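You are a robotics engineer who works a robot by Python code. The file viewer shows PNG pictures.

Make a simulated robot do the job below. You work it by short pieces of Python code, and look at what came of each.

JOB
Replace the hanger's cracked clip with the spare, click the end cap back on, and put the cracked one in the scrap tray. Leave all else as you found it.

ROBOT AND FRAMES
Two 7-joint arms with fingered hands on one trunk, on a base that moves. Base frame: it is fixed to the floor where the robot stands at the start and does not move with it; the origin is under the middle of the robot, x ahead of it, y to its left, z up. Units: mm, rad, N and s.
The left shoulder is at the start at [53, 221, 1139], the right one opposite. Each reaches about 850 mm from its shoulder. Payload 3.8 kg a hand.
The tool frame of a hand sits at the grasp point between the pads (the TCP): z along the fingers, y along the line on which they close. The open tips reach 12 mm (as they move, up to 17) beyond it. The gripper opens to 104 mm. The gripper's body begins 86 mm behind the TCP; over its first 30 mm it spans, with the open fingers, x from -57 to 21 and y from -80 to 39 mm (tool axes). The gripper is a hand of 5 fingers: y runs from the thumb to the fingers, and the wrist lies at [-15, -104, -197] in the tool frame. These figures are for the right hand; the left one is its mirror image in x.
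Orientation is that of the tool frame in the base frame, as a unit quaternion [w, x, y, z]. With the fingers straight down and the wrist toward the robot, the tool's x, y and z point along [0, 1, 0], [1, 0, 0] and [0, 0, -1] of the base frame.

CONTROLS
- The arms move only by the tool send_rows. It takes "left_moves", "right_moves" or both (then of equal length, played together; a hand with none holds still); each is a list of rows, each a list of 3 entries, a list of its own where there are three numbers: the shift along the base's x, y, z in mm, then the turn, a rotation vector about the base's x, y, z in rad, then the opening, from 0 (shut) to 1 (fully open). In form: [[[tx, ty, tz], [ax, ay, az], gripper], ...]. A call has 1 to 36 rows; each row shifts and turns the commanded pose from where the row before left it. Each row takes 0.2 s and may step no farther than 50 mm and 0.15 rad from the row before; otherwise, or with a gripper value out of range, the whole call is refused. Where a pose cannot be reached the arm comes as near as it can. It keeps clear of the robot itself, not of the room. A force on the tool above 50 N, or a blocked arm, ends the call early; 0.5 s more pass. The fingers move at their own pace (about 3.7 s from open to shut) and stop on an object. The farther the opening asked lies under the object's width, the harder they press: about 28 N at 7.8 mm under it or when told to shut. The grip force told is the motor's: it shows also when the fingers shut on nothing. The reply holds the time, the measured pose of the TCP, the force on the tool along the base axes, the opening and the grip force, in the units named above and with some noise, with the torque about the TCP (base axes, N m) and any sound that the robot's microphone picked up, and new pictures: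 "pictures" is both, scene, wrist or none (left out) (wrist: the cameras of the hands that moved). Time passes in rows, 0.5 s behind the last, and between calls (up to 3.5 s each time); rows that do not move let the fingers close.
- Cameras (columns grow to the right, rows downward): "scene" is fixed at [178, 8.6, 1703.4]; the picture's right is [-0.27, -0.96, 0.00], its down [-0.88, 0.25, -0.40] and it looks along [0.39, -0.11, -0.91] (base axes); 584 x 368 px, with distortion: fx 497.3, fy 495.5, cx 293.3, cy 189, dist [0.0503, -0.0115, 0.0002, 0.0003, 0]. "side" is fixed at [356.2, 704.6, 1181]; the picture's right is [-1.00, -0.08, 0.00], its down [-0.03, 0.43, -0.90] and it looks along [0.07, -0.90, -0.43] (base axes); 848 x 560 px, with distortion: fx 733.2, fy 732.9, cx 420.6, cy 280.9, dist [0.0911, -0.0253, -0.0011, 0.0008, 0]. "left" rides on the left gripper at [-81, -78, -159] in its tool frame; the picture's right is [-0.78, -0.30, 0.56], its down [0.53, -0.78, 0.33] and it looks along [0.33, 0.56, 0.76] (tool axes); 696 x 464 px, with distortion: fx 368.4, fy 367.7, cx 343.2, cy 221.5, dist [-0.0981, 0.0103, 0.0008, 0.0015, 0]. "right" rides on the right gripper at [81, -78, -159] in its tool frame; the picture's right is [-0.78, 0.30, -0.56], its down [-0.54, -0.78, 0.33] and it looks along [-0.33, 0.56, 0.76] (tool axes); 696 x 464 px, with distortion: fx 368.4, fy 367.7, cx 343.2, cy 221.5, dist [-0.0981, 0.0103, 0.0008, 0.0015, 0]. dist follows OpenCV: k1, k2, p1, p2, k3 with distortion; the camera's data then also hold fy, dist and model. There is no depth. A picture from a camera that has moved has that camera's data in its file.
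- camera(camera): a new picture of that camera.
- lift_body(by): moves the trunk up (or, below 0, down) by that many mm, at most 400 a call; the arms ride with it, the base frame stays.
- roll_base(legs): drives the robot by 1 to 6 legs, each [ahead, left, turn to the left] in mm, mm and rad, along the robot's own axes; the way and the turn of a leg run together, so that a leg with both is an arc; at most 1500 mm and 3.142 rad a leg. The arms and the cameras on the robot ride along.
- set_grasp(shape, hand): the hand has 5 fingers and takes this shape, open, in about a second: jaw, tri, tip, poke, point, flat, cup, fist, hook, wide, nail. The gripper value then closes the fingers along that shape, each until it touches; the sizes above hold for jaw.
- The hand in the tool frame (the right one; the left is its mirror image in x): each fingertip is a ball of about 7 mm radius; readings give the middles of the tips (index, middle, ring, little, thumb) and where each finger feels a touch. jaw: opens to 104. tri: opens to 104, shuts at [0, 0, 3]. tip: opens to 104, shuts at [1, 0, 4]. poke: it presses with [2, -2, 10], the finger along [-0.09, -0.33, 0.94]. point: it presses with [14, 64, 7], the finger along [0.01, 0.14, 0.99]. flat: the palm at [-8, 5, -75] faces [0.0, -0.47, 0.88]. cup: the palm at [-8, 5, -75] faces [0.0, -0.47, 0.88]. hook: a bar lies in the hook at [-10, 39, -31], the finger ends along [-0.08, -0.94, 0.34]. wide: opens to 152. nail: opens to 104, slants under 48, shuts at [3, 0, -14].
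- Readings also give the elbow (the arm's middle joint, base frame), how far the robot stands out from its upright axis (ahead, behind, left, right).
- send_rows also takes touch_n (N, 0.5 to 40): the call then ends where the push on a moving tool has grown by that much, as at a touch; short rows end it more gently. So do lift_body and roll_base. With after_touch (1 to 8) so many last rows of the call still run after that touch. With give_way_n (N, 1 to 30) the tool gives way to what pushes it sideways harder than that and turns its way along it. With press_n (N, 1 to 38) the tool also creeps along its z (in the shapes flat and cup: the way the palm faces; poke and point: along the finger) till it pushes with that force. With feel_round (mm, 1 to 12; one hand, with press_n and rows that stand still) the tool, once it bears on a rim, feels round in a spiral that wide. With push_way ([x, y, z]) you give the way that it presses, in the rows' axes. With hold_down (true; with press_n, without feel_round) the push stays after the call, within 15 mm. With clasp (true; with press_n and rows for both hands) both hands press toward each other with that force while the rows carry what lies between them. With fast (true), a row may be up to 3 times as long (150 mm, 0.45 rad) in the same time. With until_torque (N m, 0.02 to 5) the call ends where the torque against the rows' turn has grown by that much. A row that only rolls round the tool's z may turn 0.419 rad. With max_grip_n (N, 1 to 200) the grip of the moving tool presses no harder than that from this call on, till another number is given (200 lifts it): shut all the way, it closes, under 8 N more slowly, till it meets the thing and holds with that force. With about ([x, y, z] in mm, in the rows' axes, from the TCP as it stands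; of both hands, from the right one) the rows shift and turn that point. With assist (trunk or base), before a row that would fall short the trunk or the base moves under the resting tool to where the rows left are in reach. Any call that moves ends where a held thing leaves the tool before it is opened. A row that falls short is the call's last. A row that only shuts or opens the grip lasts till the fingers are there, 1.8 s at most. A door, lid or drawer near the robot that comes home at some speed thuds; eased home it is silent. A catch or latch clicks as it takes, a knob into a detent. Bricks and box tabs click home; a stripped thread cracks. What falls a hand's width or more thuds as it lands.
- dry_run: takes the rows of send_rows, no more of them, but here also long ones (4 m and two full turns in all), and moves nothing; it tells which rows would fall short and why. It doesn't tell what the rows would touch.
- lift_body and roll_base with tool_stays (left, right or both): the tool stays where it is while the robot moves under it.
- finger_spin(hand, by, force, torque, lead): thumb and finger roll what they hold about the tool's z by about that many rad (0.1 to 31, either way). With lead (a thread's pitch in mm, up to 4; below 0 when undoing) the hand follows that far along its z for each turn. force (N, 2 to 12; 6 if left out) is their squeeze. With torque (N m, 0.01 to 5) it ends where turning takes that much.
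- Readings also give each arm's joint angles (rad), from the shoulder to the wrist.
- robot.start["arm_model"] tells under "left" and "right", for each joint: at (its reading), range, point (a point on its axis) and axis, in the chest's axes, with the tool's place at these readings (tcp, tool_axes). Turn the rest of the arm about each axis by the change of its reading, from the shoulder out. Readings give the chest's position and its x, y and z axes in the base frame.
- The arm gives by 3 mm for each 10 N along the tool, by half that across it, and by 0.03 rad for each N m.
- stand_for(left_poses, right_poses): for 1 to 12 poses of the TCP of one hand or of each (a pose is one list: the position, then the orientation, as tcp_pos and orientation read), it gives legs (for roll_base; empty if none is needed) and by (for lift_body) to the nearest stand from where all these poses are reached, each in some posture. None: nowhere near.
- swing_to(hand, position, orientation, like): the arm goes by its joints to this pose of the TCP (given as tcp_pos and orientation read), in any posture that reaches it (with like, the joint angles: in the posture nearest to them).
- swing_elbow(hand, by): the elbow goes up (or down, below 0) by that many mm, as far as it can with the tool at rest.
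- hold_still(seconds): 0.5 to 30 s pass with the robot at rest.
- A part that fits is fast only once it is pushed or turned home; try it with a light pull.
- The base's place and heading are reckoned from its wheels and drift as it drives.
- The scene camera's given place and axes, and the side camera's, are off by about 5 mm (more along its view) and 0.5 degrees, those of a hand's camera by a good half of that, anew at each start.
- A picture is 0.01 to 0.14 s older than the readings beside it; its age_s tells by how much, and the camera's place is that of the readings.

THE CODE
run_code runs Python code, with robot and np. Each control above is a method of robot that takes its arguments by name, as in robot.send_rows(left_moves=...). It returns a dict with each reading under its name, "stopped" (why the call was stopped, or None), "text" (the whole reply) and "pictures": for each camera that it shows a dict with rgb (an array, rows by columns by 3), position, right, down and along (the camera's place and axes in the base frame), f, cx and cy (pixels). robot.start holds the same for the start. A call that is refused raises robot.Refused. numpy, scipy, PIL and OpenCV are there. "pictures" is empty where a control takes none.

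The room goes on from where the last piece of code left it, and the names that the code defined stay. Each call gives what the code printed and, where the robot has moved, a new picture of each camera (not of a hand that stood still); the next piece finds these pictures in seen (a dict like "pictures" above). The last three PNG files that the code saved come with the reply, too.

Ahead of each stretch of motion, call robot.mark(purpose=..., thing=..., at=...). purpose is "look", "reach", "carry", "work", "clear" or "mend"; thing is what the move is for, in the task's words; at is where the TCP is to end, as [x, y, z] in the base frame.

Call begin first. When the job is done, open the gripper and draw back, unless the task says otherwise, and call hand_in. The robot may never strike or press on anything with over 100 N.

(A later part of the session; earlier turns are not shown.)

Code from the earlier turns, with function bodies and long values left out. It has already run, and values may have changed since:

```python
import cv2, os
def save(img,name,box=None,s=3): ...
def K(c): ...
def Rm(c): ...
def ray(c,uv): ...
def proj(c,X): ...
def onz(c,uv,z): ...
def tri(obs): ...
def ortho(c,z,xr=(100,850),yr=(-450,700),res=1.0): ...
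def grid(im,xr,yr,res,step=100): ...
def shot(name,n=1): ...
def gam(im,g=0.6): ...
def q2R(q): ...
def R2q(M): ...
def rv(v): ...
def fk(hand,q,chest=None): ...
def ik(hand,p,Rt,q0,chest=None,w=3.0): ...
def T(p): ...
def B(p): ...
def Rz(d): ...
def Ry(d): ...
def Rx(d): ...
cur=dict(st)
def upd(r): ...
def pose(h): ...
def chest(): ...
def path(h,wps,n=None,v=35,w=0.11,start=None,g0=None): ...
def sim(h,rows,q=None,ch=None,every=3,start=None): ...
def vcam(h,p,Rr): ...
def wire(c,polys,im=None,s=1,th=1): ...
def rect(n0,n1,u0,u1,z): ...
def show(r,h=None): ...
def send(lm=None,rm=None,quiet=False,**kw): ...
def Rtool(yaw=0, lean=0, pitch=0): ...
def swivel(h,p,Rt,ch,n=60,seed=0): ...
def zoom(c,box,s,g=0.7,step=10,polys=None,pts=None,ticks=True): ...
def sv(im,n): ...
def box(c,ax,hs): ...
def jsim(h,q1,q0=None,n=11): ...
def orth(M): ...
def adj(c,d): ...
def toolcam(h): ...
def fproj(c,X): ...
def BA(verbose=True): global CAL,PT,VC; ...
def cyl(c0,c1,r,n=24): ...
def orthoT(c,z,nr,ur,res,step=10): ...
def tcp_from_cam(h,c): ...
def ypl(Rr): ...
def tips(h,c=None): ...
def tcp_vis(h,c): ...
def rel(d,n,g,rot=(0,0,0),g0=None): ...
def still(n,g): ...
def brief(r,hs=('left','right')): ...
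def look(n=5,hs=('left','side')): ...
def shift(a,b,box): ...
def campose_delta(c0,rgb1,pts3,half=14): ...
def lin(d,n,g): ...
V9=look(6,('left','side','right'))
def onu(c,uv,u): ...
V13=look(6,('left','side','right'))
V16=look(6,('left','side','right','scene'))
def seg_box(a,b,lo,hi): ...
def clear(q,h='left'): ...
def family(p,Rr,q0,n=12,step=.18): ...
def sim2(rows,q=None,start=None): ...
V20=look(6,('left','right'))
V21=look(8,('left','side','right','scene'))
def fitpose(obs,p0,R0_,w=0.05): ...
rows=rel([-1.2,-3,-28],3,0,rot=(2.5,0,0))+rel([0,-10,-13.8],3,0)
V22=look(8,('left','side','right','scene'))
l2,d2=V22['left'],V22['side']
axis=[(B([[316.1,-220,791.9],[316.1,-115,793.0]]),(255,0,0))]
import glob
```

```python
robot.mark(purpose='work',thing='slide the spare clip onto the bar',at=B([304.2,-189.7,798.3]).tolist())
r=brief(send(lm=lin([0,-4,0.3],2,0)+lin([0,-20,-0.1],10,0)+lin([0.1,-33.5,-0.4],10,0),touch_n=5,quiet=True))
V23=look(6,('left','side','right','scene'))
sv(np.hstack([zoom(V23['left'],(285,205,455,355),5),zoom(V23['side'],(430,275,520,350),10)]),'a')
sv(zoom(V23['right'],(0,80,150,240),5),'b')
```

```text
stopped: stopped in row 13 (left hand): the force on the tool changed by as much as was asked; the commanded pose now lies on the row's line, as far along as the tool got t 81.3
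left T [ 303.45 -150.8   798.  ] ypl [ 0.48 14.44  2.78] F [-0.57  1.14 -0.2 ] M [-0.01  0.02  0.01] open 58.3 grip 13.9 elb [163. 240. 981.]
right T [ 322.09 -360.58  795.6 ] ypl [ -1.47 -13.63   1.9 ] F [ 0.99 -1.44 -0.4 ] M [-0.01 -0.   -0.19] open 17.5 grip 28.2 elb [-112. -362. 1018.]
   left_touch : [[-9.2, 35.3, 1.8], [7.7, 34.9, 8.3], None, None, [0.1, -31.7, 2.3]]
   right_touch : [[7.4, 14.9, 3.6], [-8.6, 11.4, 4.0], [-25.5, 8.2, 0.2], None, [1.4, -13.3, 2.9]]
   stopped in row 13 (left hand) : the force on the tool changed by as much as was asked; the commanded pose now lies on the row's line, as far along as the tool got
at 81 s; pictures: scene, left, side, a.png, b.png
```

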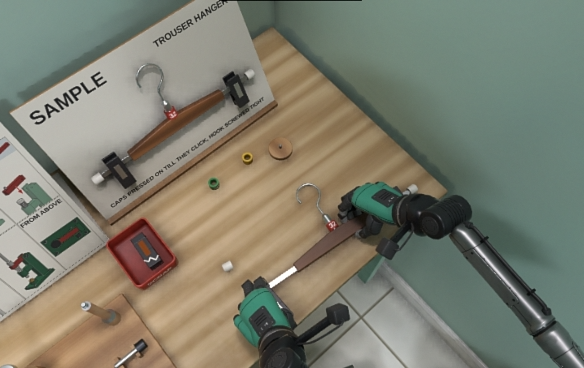

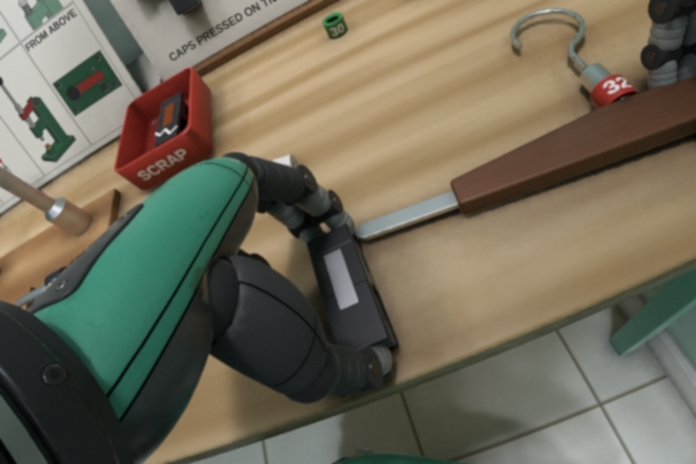

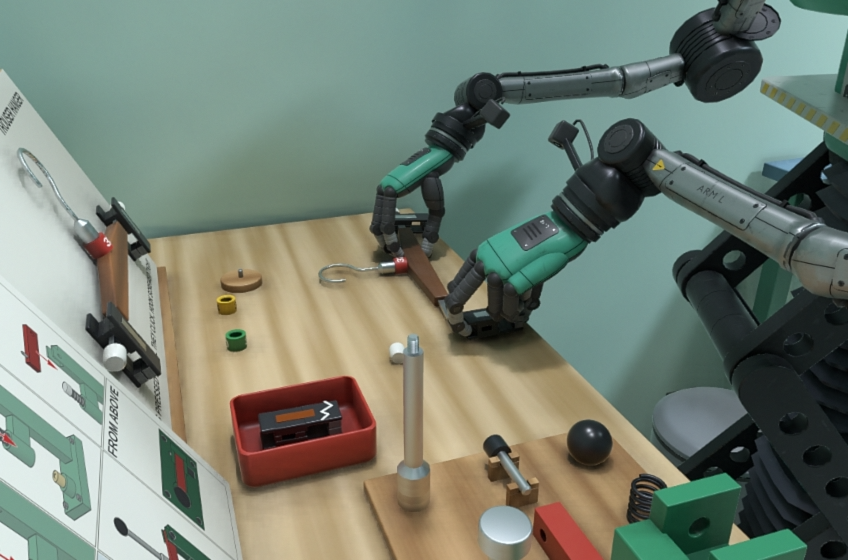

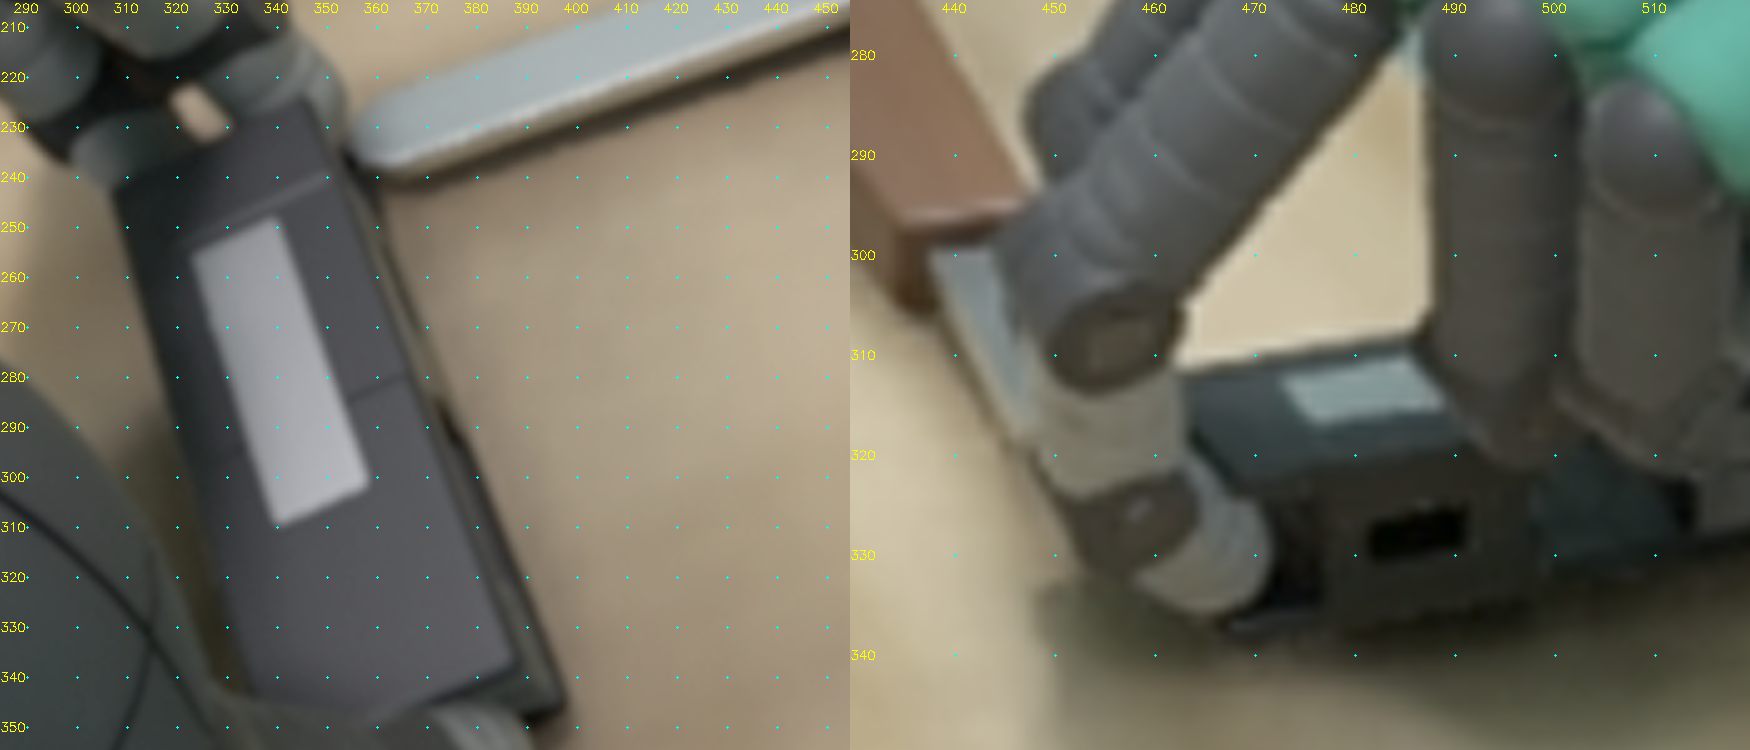

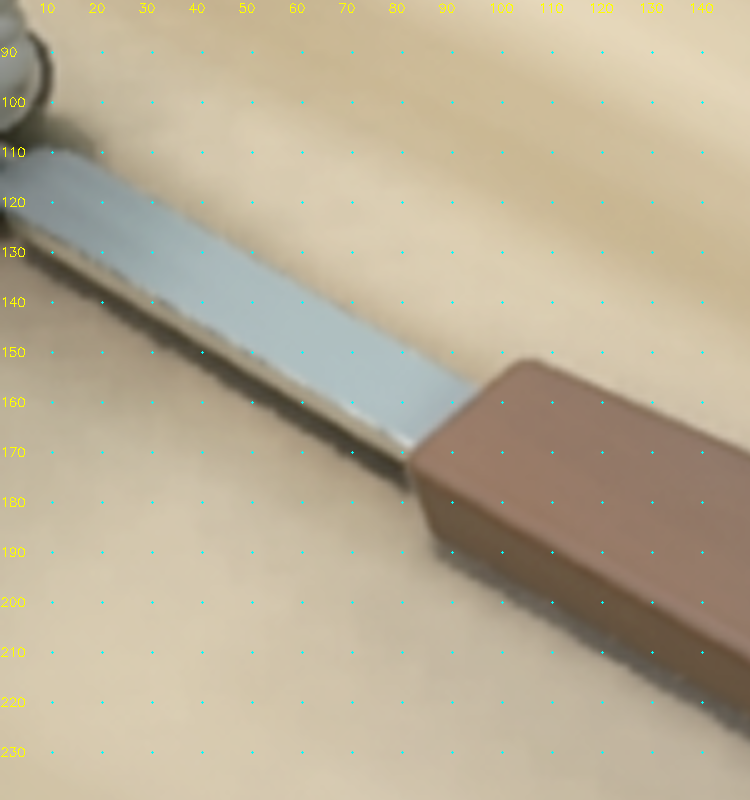

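```python
robot.mark(purpose='mend',thing='back the spare clip off the bar tip',at=B([305,-126,799]).tolist())
r=brief(send(lm=rel([1.5,25,0],5,0),quiet=True));print(cur['right_fingertips'])
V24=look(6,('left','side','right','scene'))
sv(np.hstack([zoom(V24['left'],(285,175,525,355),4),zoom(V24['side'],(425,275,525,355),9)]),'a')
sv(np.vstack([zoom(V24['right'],(0,100,460,360),3,step=20)[:720],zoom(V22['right'],(0,100,460,360),3,step=20)[:720]]),'b')
sv(zoom(V24['scene'],(255,250,315,310),14),'c')
```

```text
stopped: None t 82.5
left T [ 305.74 -126.2   798.4 ] ypl [ 0.23 14.34  2.75] F [ 0.73 -0.33  0.3 ] M [-0.    0.02  0.  ] open 58.3 grip 13.9 elb [164. 266. 986.]
right T [ 321.9  -360.05  795.8 ] ypl [ -1.22 -13.47   1.89] F [-0.34 -0.5   0.2 ] M [-0.01 -0.02  0.05] open 18.0 grip 28.2 elb [-114. -363. 1015.]
   left_touch : [[-9.9, 34.7, 0.5], [8.1, 35.3, 7.8], None, None, [2.0, -31.7, 3.2]]
   right_touch : [[5.2, 14.3, 4.7], [-9.2, 12.4, 3.8], [-26.1, 9.6, 0.4], [-41.6, 7.8, -13.9], [-1.1, -14.0, 2.6]]
[[5.0, 17.9, 4.2], [-9.9, 16.3, 3.1], [-25.2, 15.2, 0.1], [-43.0, 13.2, -12.3], [-1.1, -19.4, 3.1]]
at 83 s; pictures: scene, left, side, a.png, b.png, c.png
```

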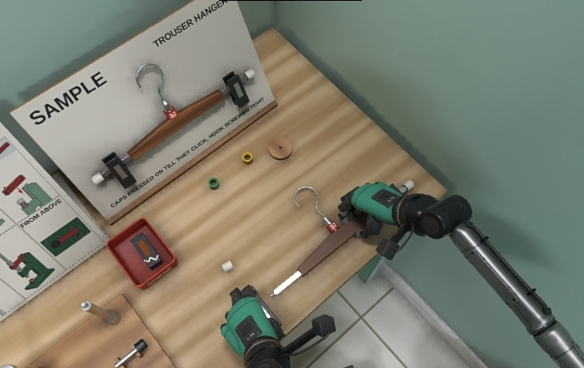

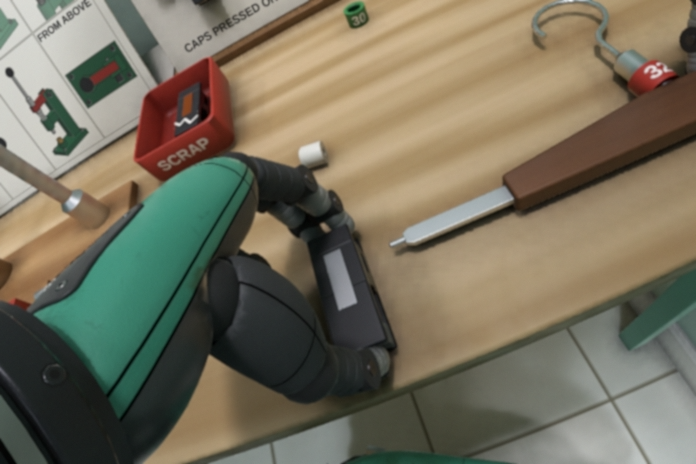

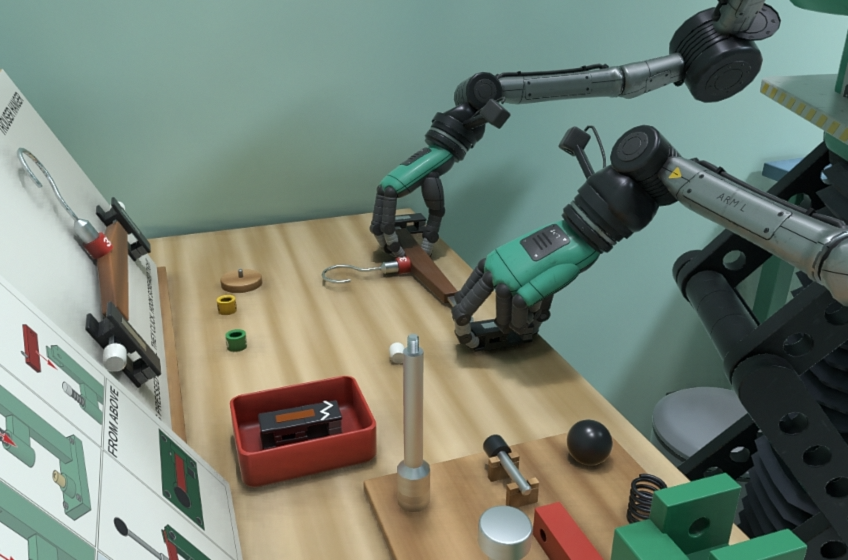

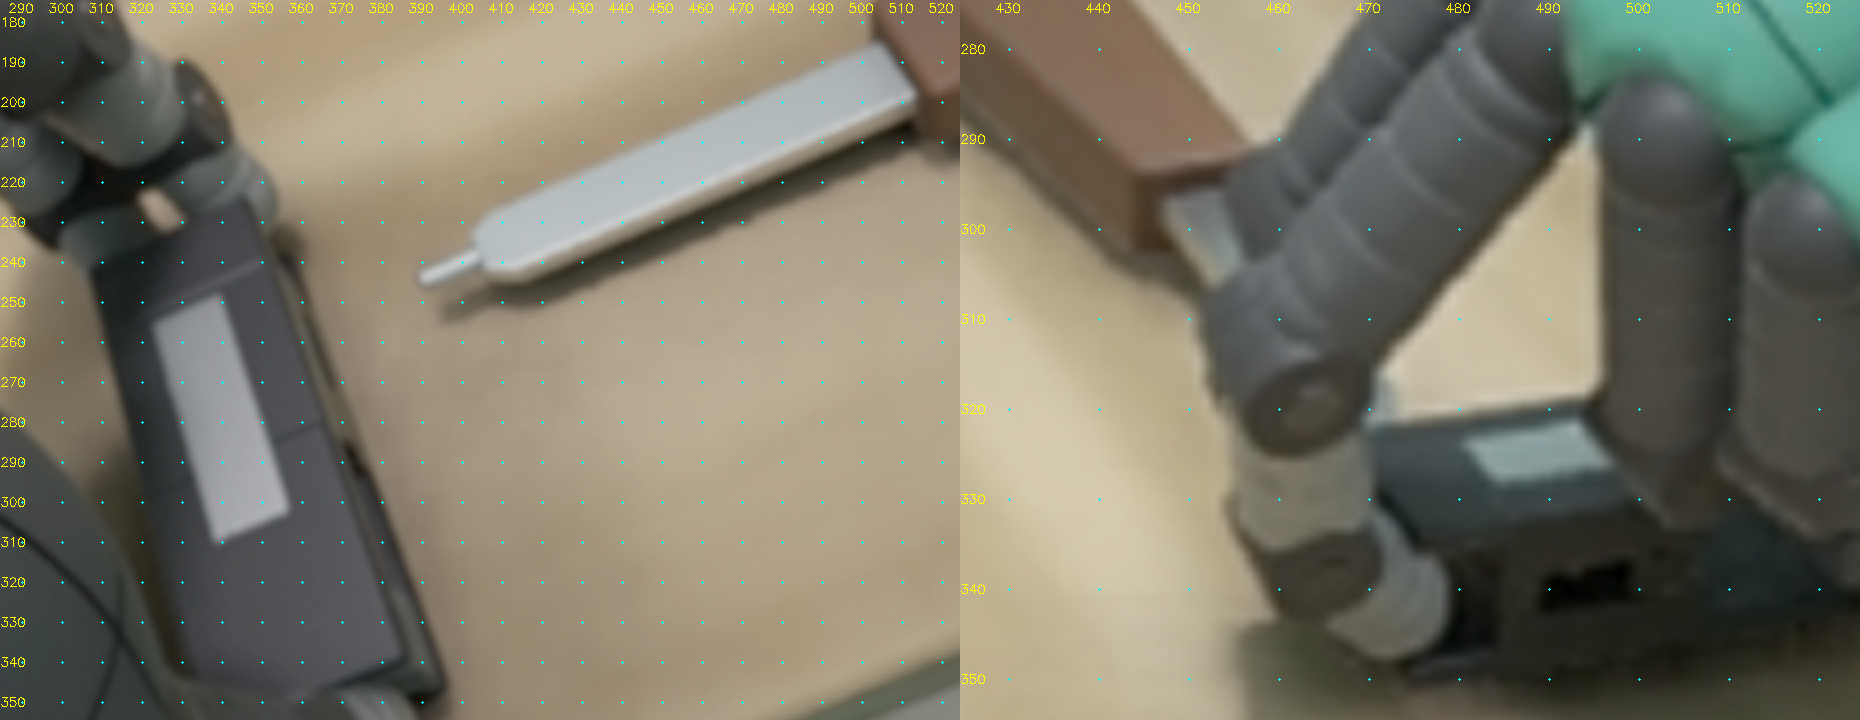

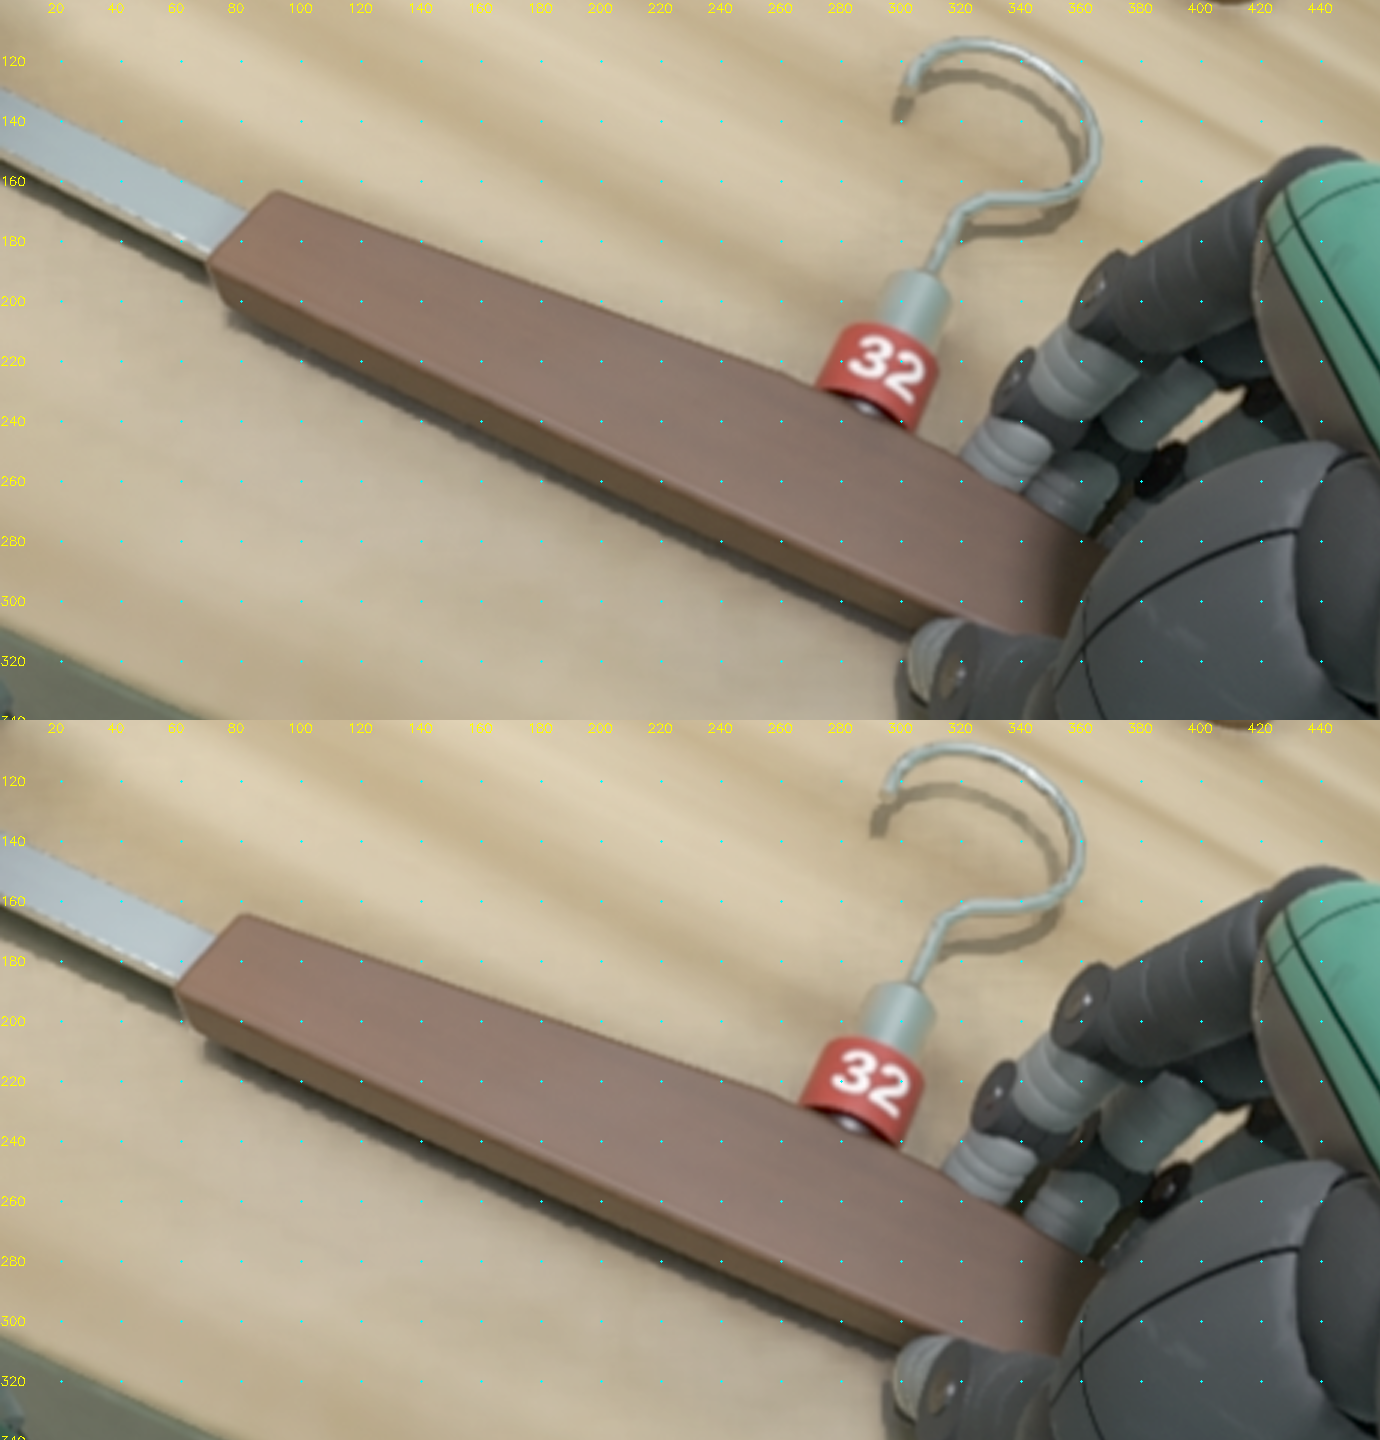

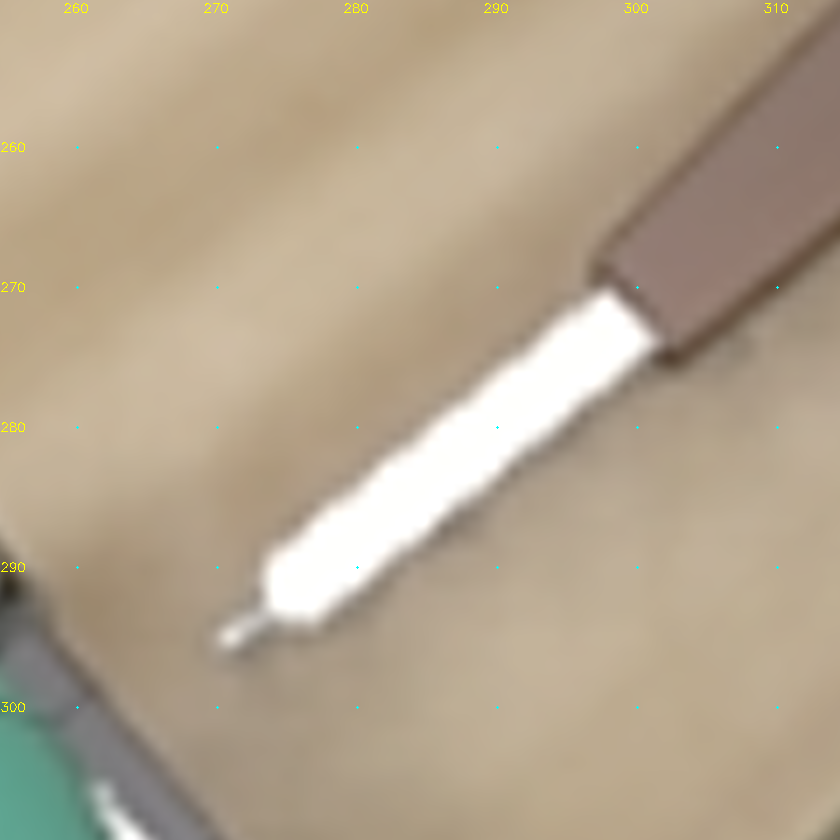

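```python
def edge_y(im,x0,x1,y0,y1):
    g=cv2.cvtColor(im,cv2.COLOR_RGB2GRAY).astype(float);out=[]
    for x in range(x0,x1+1):
        col=g[y0:y1+1,x];d=np.abs(np.diff(col));i=np.argmax(d);j=np.arange(max(i-1,0),min(i+2,len(d)));out.append((x,y0+.5+np.sum(j*d[j])/np.sum(d[j])))
    return np.array(out)
for nm,V_,xr_,yr_,yb in[('V16',V16,(478,486),(317,324),(344,354)),('V22',V22,(483,492),(312,320),(340,350)),('V24',V24,(478,493),(316,324),(343,352))]:
    um=T(onz(V_['left'],(360,266),T(tcp_vis('left',V_['left'])[0])[2]+4.2))[1]
    e=edge_y(V_['side']['rgb'],*xr_,*yr_);P_=np.array([onu(V_['side'],p,um) for p in e]);print(nm,'u mouth',um,'top edge',P_.mean(0),P_[:,2].std(),'tcp',T(tcp_vis('left',V_['left'])[0]))
l4,s4,d4,r4=V24['left'],V24['scene'],V24['side'],V24['right']
print('tip',[T(tri([(l4,(389.3,244.6)),(s4,(270.3,295.5))])[0])])
def track(V0,V1,X0,half={'left':14,'right':16,'side':6,'scene':6},off={}):
    o0=[];o1=[]
    for k in half:
        uv=proj(V0[k],X0)[0];u_,v_=np.round(uv+off.get(k,0)).astype(int);h=half[k]
        if u_-h<0 or u_+h>V0[k]['rgb'].shape[1]: continue
        pr=proj(V1[k],X0)[0]-uv;M=np.float32([[1,0,-pr[0]],[0,1,-pr[1]]]);im=cv2.warpAffine(V1[k]['rgb'],M,V1[k]['rgb'].shape[1::-1],flags=cv2.INTER_CUBIC)
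        s=shift(V0[k]['rgb'],im,(u_-h,v_-h,u_+h,v_+h))
        if s[2]>.85: o1.append((V1[k],uv+pr+s[:2]))
    X,e=tri(o1);return T(X),e
XE=tri([(V21['side'],(449.8,292.8)),(V21['left'],(507.5,226)),(V21['right'],(80.7,163.6))])[0];XG=tri([(V21['side'],(405.5,259.5)),(V21['right'],(290,219))])[0]
print(T(XE),T(XG))
for V_ in(V22,V24):
    a,e=track(V21,V_,XE,off={'side':np.array([-2,0])});b,e2=track(V21,V_,XG);print(a,e,b,e2)
    da,db=a-T(XE),b-T(XG);print('tip est',np.array([316.1,-149.6,792.7])+da+(da-db)*[.67,0,.67])
sv(np.hstack([zoom(V21['side'],(470,310,490,335),30,step=5),zoom(V13['side'],(458,310,483,335),30,step=5)]),'a')
sv(np.hstack([zoom(V9['left'],(380,255,430,300),12),zoom(V22['left'],(365,237,415,282),12),zoom(V24['left'],(380,222,430,267),12)]),'b')
```

```text
V16 u mouth -138.7253873096737 top edge [ 320.41 -138.73  801.27] 0.09170940314739666 tcp [ 311.8  -127.49  796.21]
V22 u mouth -143.30355647024527 top edge [ 311.94 -143.3   803.01] 0.12792024401873653 tcp [ 303.38 -132.05  798.39]
V24 u mouth -137.71310424770778 top edge [ 316.81 -137.71  802.18] 0.19111635554360404 tcp [ 303.65 -126.41  797.46]
tip [array([ 324.14, -155.16,  787.55])]
[ 324.68 -218.96  797.39] [ 344.89 -323.39  799.99]
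[ 324.41 -219.51  797.32] [0.6, 0.2, 0.2, 0.3] [ 344.57 -323.85  800.48] [1.2, 0.4, 0.7, 0.4]
tip est [ 315.87 -150.15  792.26]
[ 329.53 -224.11  794.93] [1.4, 0.9, 0.2, 0.6] [ 346.27 -329.35  798.99] [1.4, 0.8, 0.7, 0.4]
tip est [ 323.27 -154.75  789.27]
at 83 s; pictures: a.png, b.png
```

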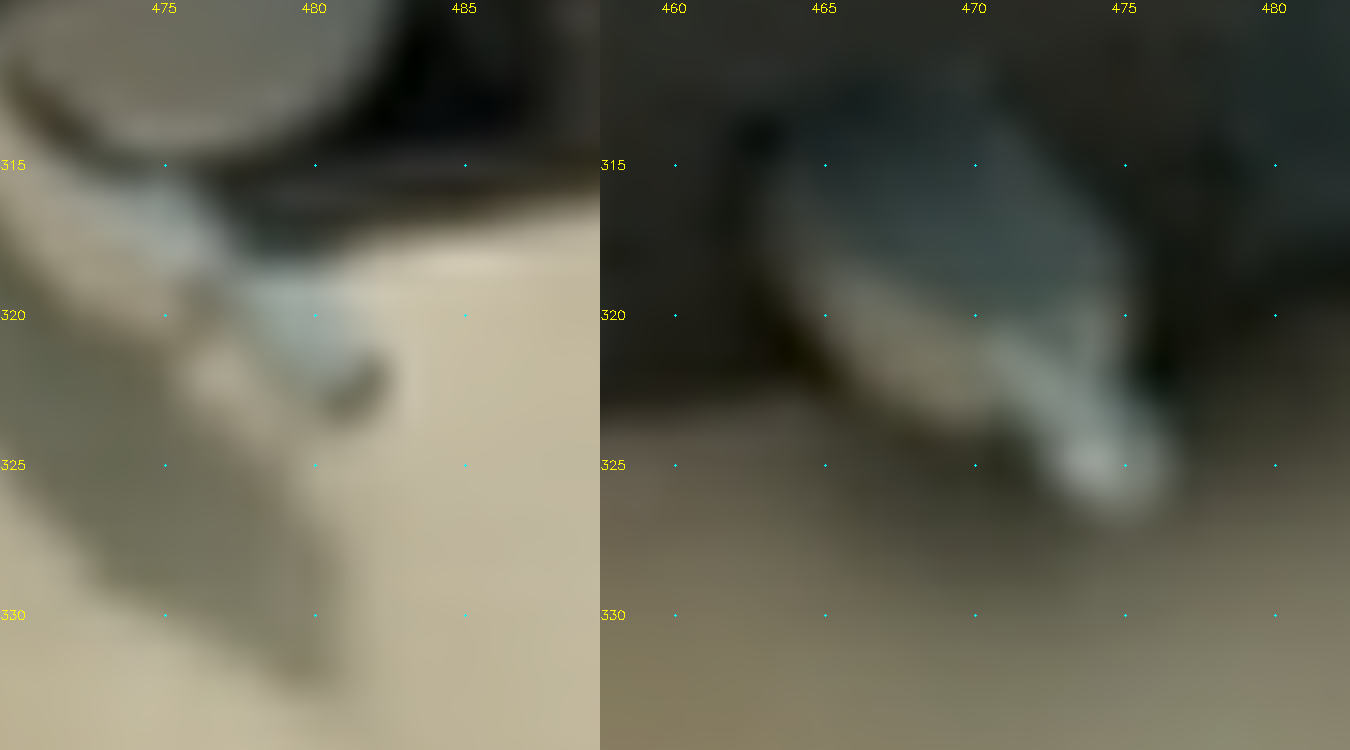

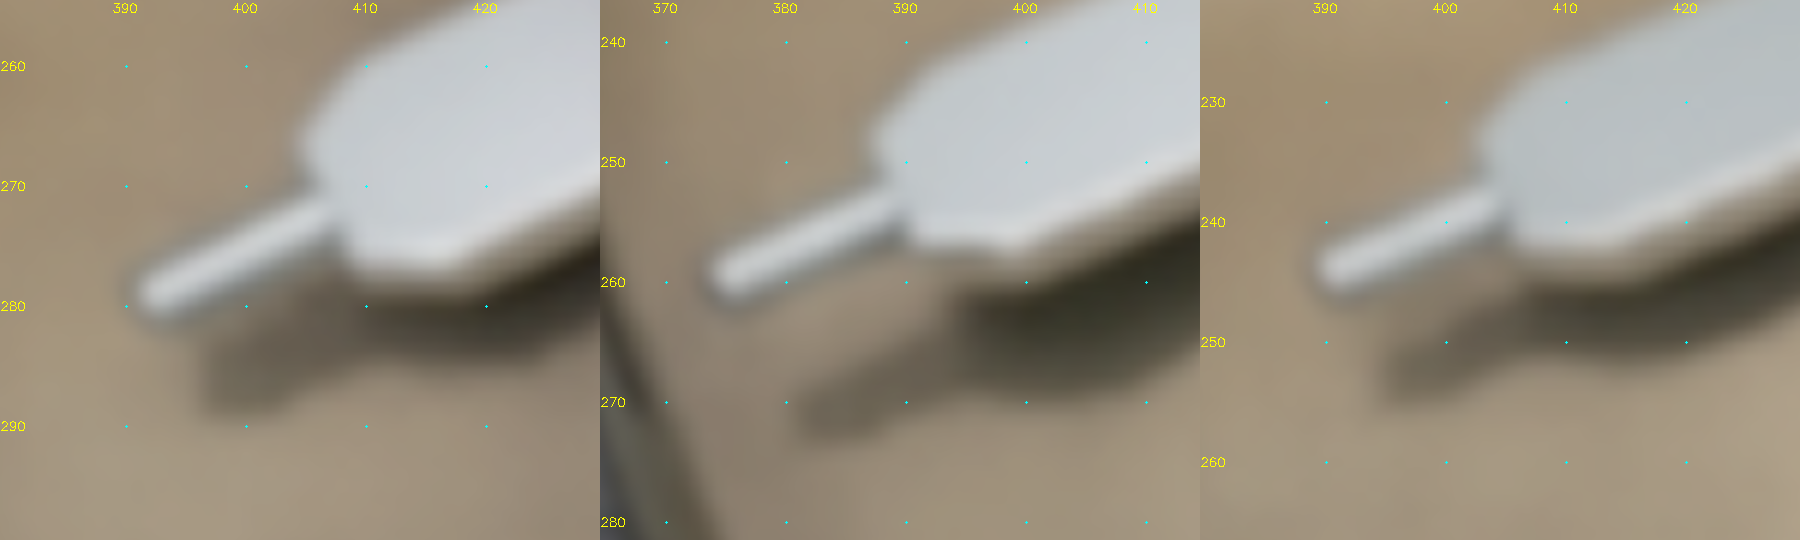

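```python
print('V13 tip',onu(V13['side'],(474.6,325),-151.3))
t9=onz(V9['left'],(391,279.3),790);s9=onz(V9['left'],(396.3,286.3),780);LD=(t9-s9)/10;print(T(LD))
def shadow_z(c,uv,uvs):
    o,d=ray(c,uv);s=onz(c,uvs,780);x=np.linalg.lstsq(np.c_[d,-LD],s-o,rcond=None);return T(o+d*x[0][0]),np.sqrt(x[1])
print(shadow_z(V22['left'],(374,260),(381,272)),shadow_z(V24['left'],(389,244.3),(394,253.3)),shadow_z(V21['left'],(409.8,283.2),(413,293)))
prev=V24['right']['rgb']
for i in range(6):
    r=upd(robot.hold_still(seconds=1.0));c=shot('right',2)
    print(r['time_s'],shift(prev,c['rgb'],(58,155,125,205)),r['right_opening'],r['right_grasp_force'],r.get('right_touch'))
```

```text
V13 tip [ 323.11 -151.3   789.75]
[ 0.07 -0.02  1.  ]
(array([ 315.83, -150.17,  794.15]), array([0.18])) (array([ 322.67, -155.09,  790.36]), array([0.14])) (array([ 314.96, -149.43,  794.19]), array([0.44]))
83.5 [ 0.7  -0.06  1.  ] 18.0 27.9 [[4.9, 14.5, 4.0], [-8.7, 12.0, 3.9], [-26.4, 9.8, 0.6], [-41.8, 8.1, -13.2], [-0.8, -14.3, 2.8]]
84.5 [ 1.53 -0.85  0.99] 18.0 27.9 [[4.6, 14.7, 3.8], [-8.8, 11.6, 4.6], [-25.6, 9.1, -0.2], None, [0.6, -14.5, 3.1]]
85.5 [ 1.59 -0.88  0.99] 18.0 28.0 [[5.2, 13.1, 3.4], [-9.5, 12.4, 4.3], [-26.9, 9.1, 0.3], None, [-0.1, -13.8, 3.4]]
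86.5 [ 5.   -3.97  0.96] 18.0 27.9 [[6.3, 14.6, 3.8], [-9.2, 11.1, 3.9], [-27.8, 9.3, 0.2], None, [-0.3, -14.0, 3.6]]
87.5 [ 5.06 -4.02  0.97] 18.0 28.2 [[5.7, 14.5, 3.0], [-8.8, 11.7, 3.7], [-27.6, 8.9, 0.0], None, [-0.1, -14.0, 3.0]]
88.5 [ 3.14 -3.4   0.98] 18.0 27.8 [[5.7, 14.4, 4.5], [-9.1, 11.7, 3.0], [-25.8, 9.0, 1.0], None, [0.3, -14.7, 3.3]]
at 89 s; pictures: scene, side
```

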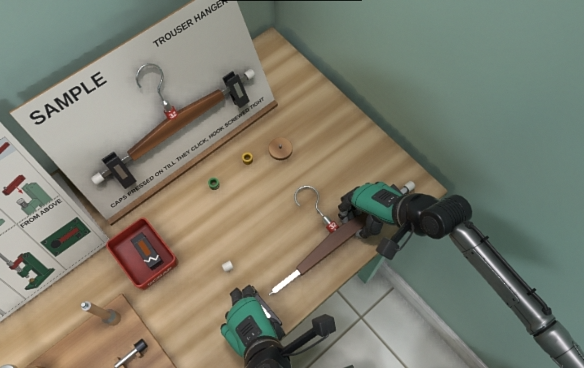

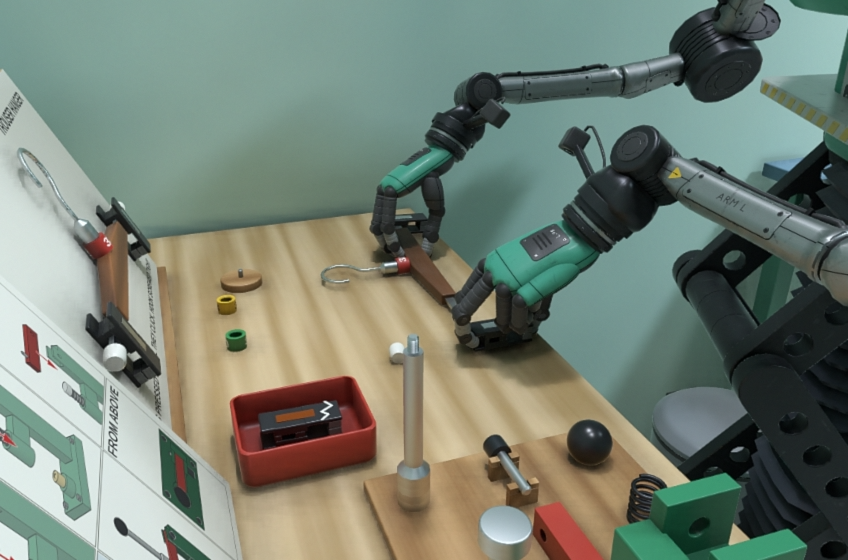

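```python
print(T(onz(V21['side'],(480,332.7),780)),T(onz(V20['side'],(481.3,332.5),780)),T(onz(V21['left'],(413,293),780)))
V25=look(8,('left','side','right','scene'))
def orthoraw(c,z,nr,ur,res):
    c2=dict(c);c2['position']=T(c['position'])
    for k in('right','down','along'): c2[k]=T(c[k])
    return ortho(c2,z,nr,ur,res)
ims=[]
for nm,V_ in[('V9',V9),('V16',V16),('V21',V21),('V22',V22),('V24',V24),('V25',V25)]:
    im=orthoT(V_['left'],780,(300,345),(-235,-140),0.1,5);cv2.putText(im,nm,(800,430),0,1,(255,0,0),2);ims.append(im);print(nm,T(V_['left']['position']))
sv(np.vstack([np.hstack(ims[i:i+2]) for i in(0,2,4)]),'a')
```

```text
[ 317.19 -149.36  780.  ] [ 315.67 -149.28  780.  ] [ 313.95 -148.73  780.  ]
V9 [ 248.31 -172.01  965.72]
V16 [ 225.53 -158.03  966.61]
V21 [ 220.58 -151.31 1009.6 ]
V22 [ 218.82 -171.6   967.79]
V24 [ 219.46 -166.61  966.89]
V25 [ 219.39 -167.02  966.79]
at 89 s; pictures: a.png
```

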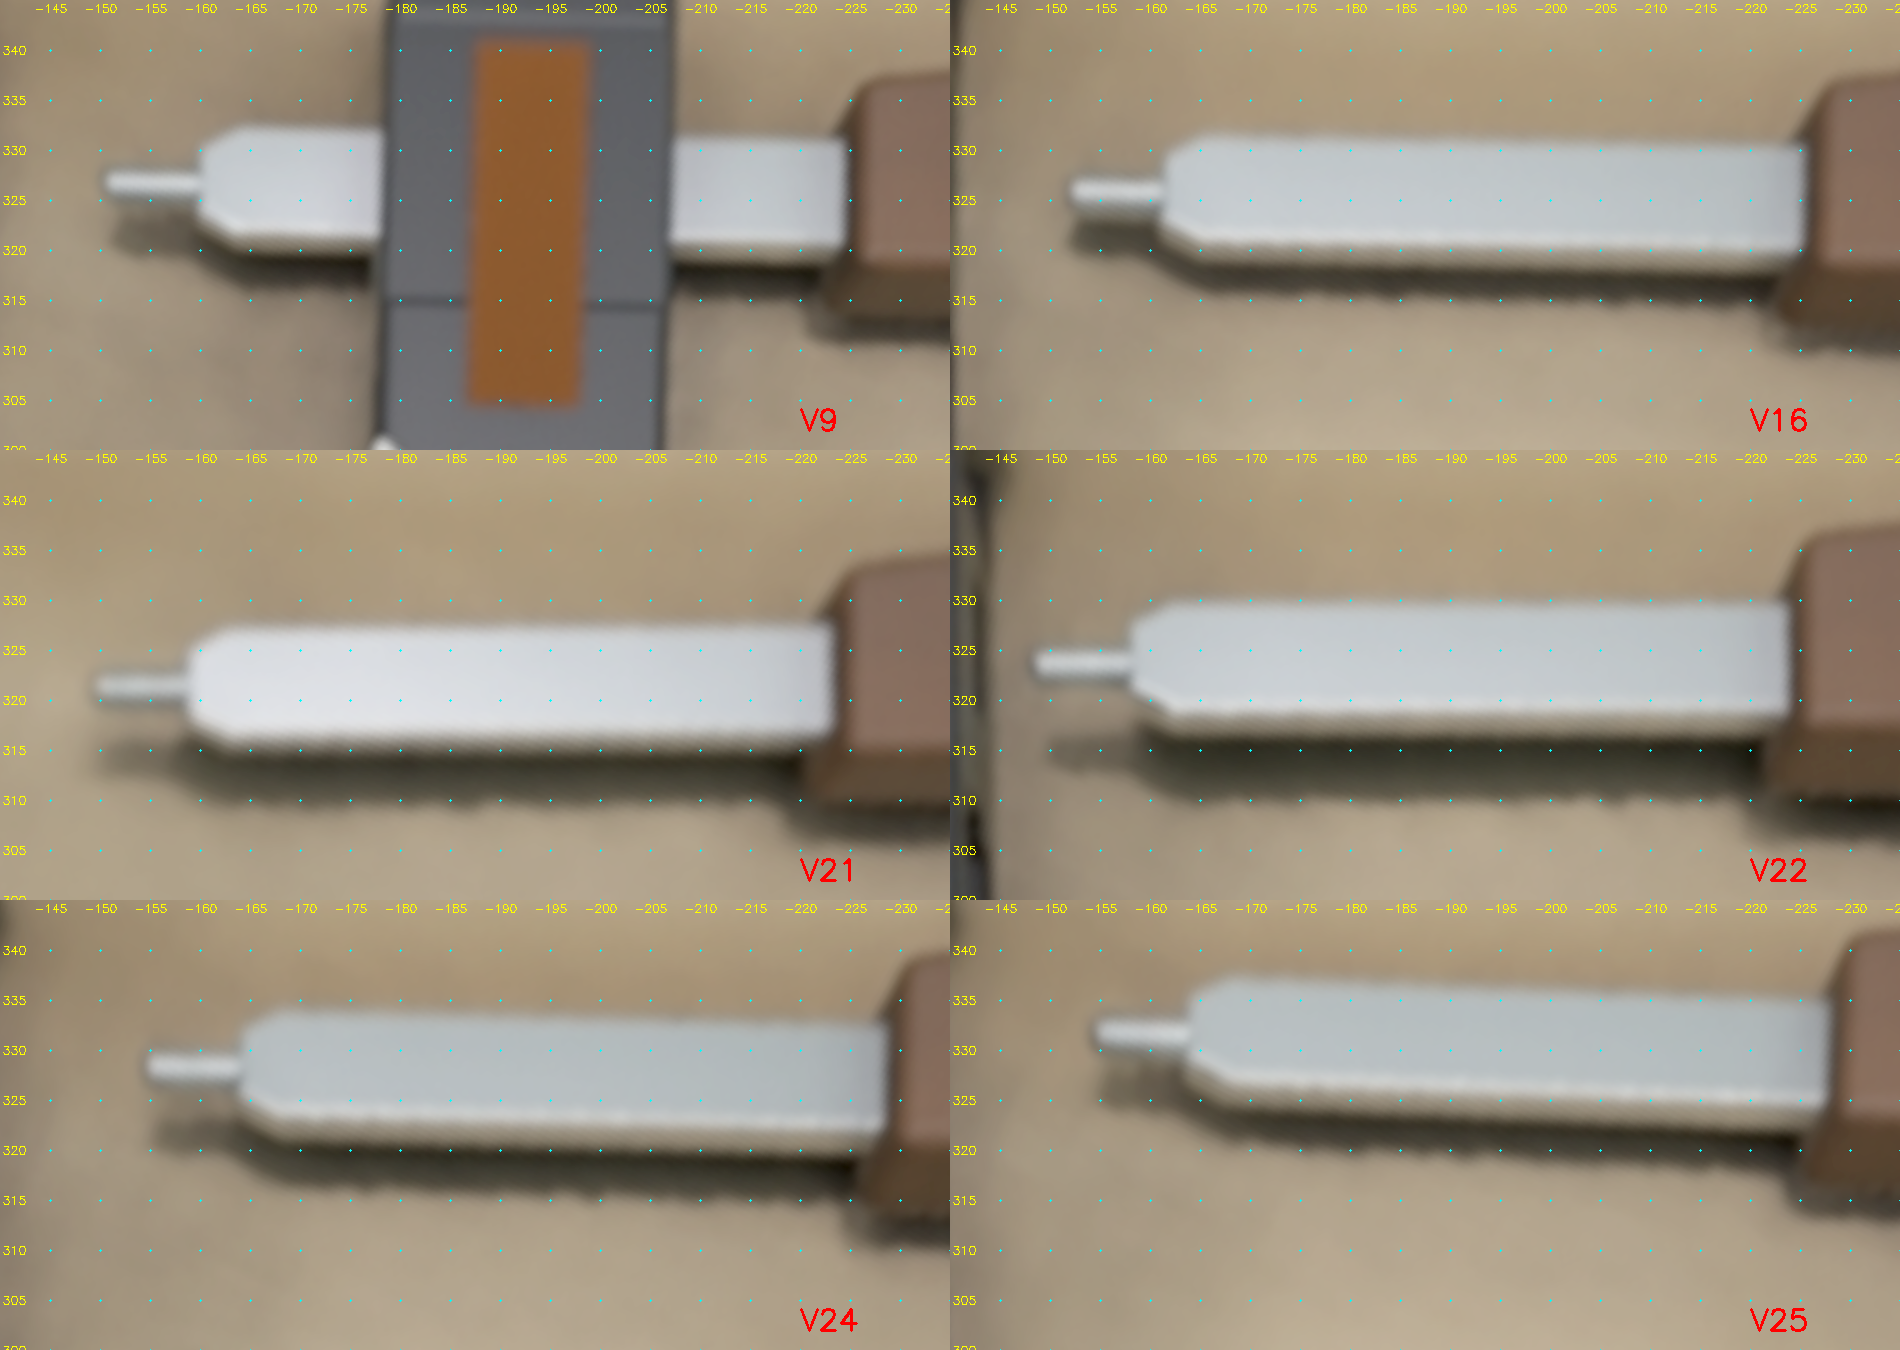

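```python
robot.mark(purpose='mend',thing='line the spare clip up with the bar again',at=B([315,-136.3,798]).tolist())
r=brief(send(rel([10,-10,0],4,0,rot=(0,0,-2.2))+still(2,0),rel([0,0,2.3],4,0,rot=(1.4,0,0))+still(2,0),quiet=True))
V26=look(8,('left','side','right','scene'))
def view2(V_):
    sv(np.hstack([zoom(V_['left'],(300,210,440,330),7),zoom(V_['side'],(435,285,505,355),12)]),'a')
    sv(orthoT(V_['left'],780,(300,350),(-235,-135),0.1,5),'b')
view2(V26)
```

```text
stopped: None t 90.6
left T [ 314.16 -137.56  797.9 ] ypl [-2.13 14.5   2.92] F [ 0.73 -0.33  0.5 ] M [-0.01  0.02  0.01] open 59.1 grip 13.5 elb [171. 258. 986.]
right T [ 323.57 -359.28  799.4 ] ypl [ -1.34 -15.01   1.7 ] F [ 0.73 -0.33 -0.5 ] M [0.01 0.03 0.  ] open 18.0 grip 28.4 elb [-110. -361. 1019.]
   left_mean force : [0.17, -0.19, -0.11]
   left_touch : [[-9.1, 34.3, 1.0], [8.8, 34.8, 9.0], None, None, [0.4, -32.1, 3.6]]
   right_mean force : [-0.15, 0.1, -0.6]
   right_touch : [[5.7, 13.9, 3.5], [-8.5, 11.8, 4.1], [-25.8, 9.2, 0.4], None, [0.4, -13.9, 2.4]]
at 91 s; pictures: scene, right, left, side, a.png, b.png
```

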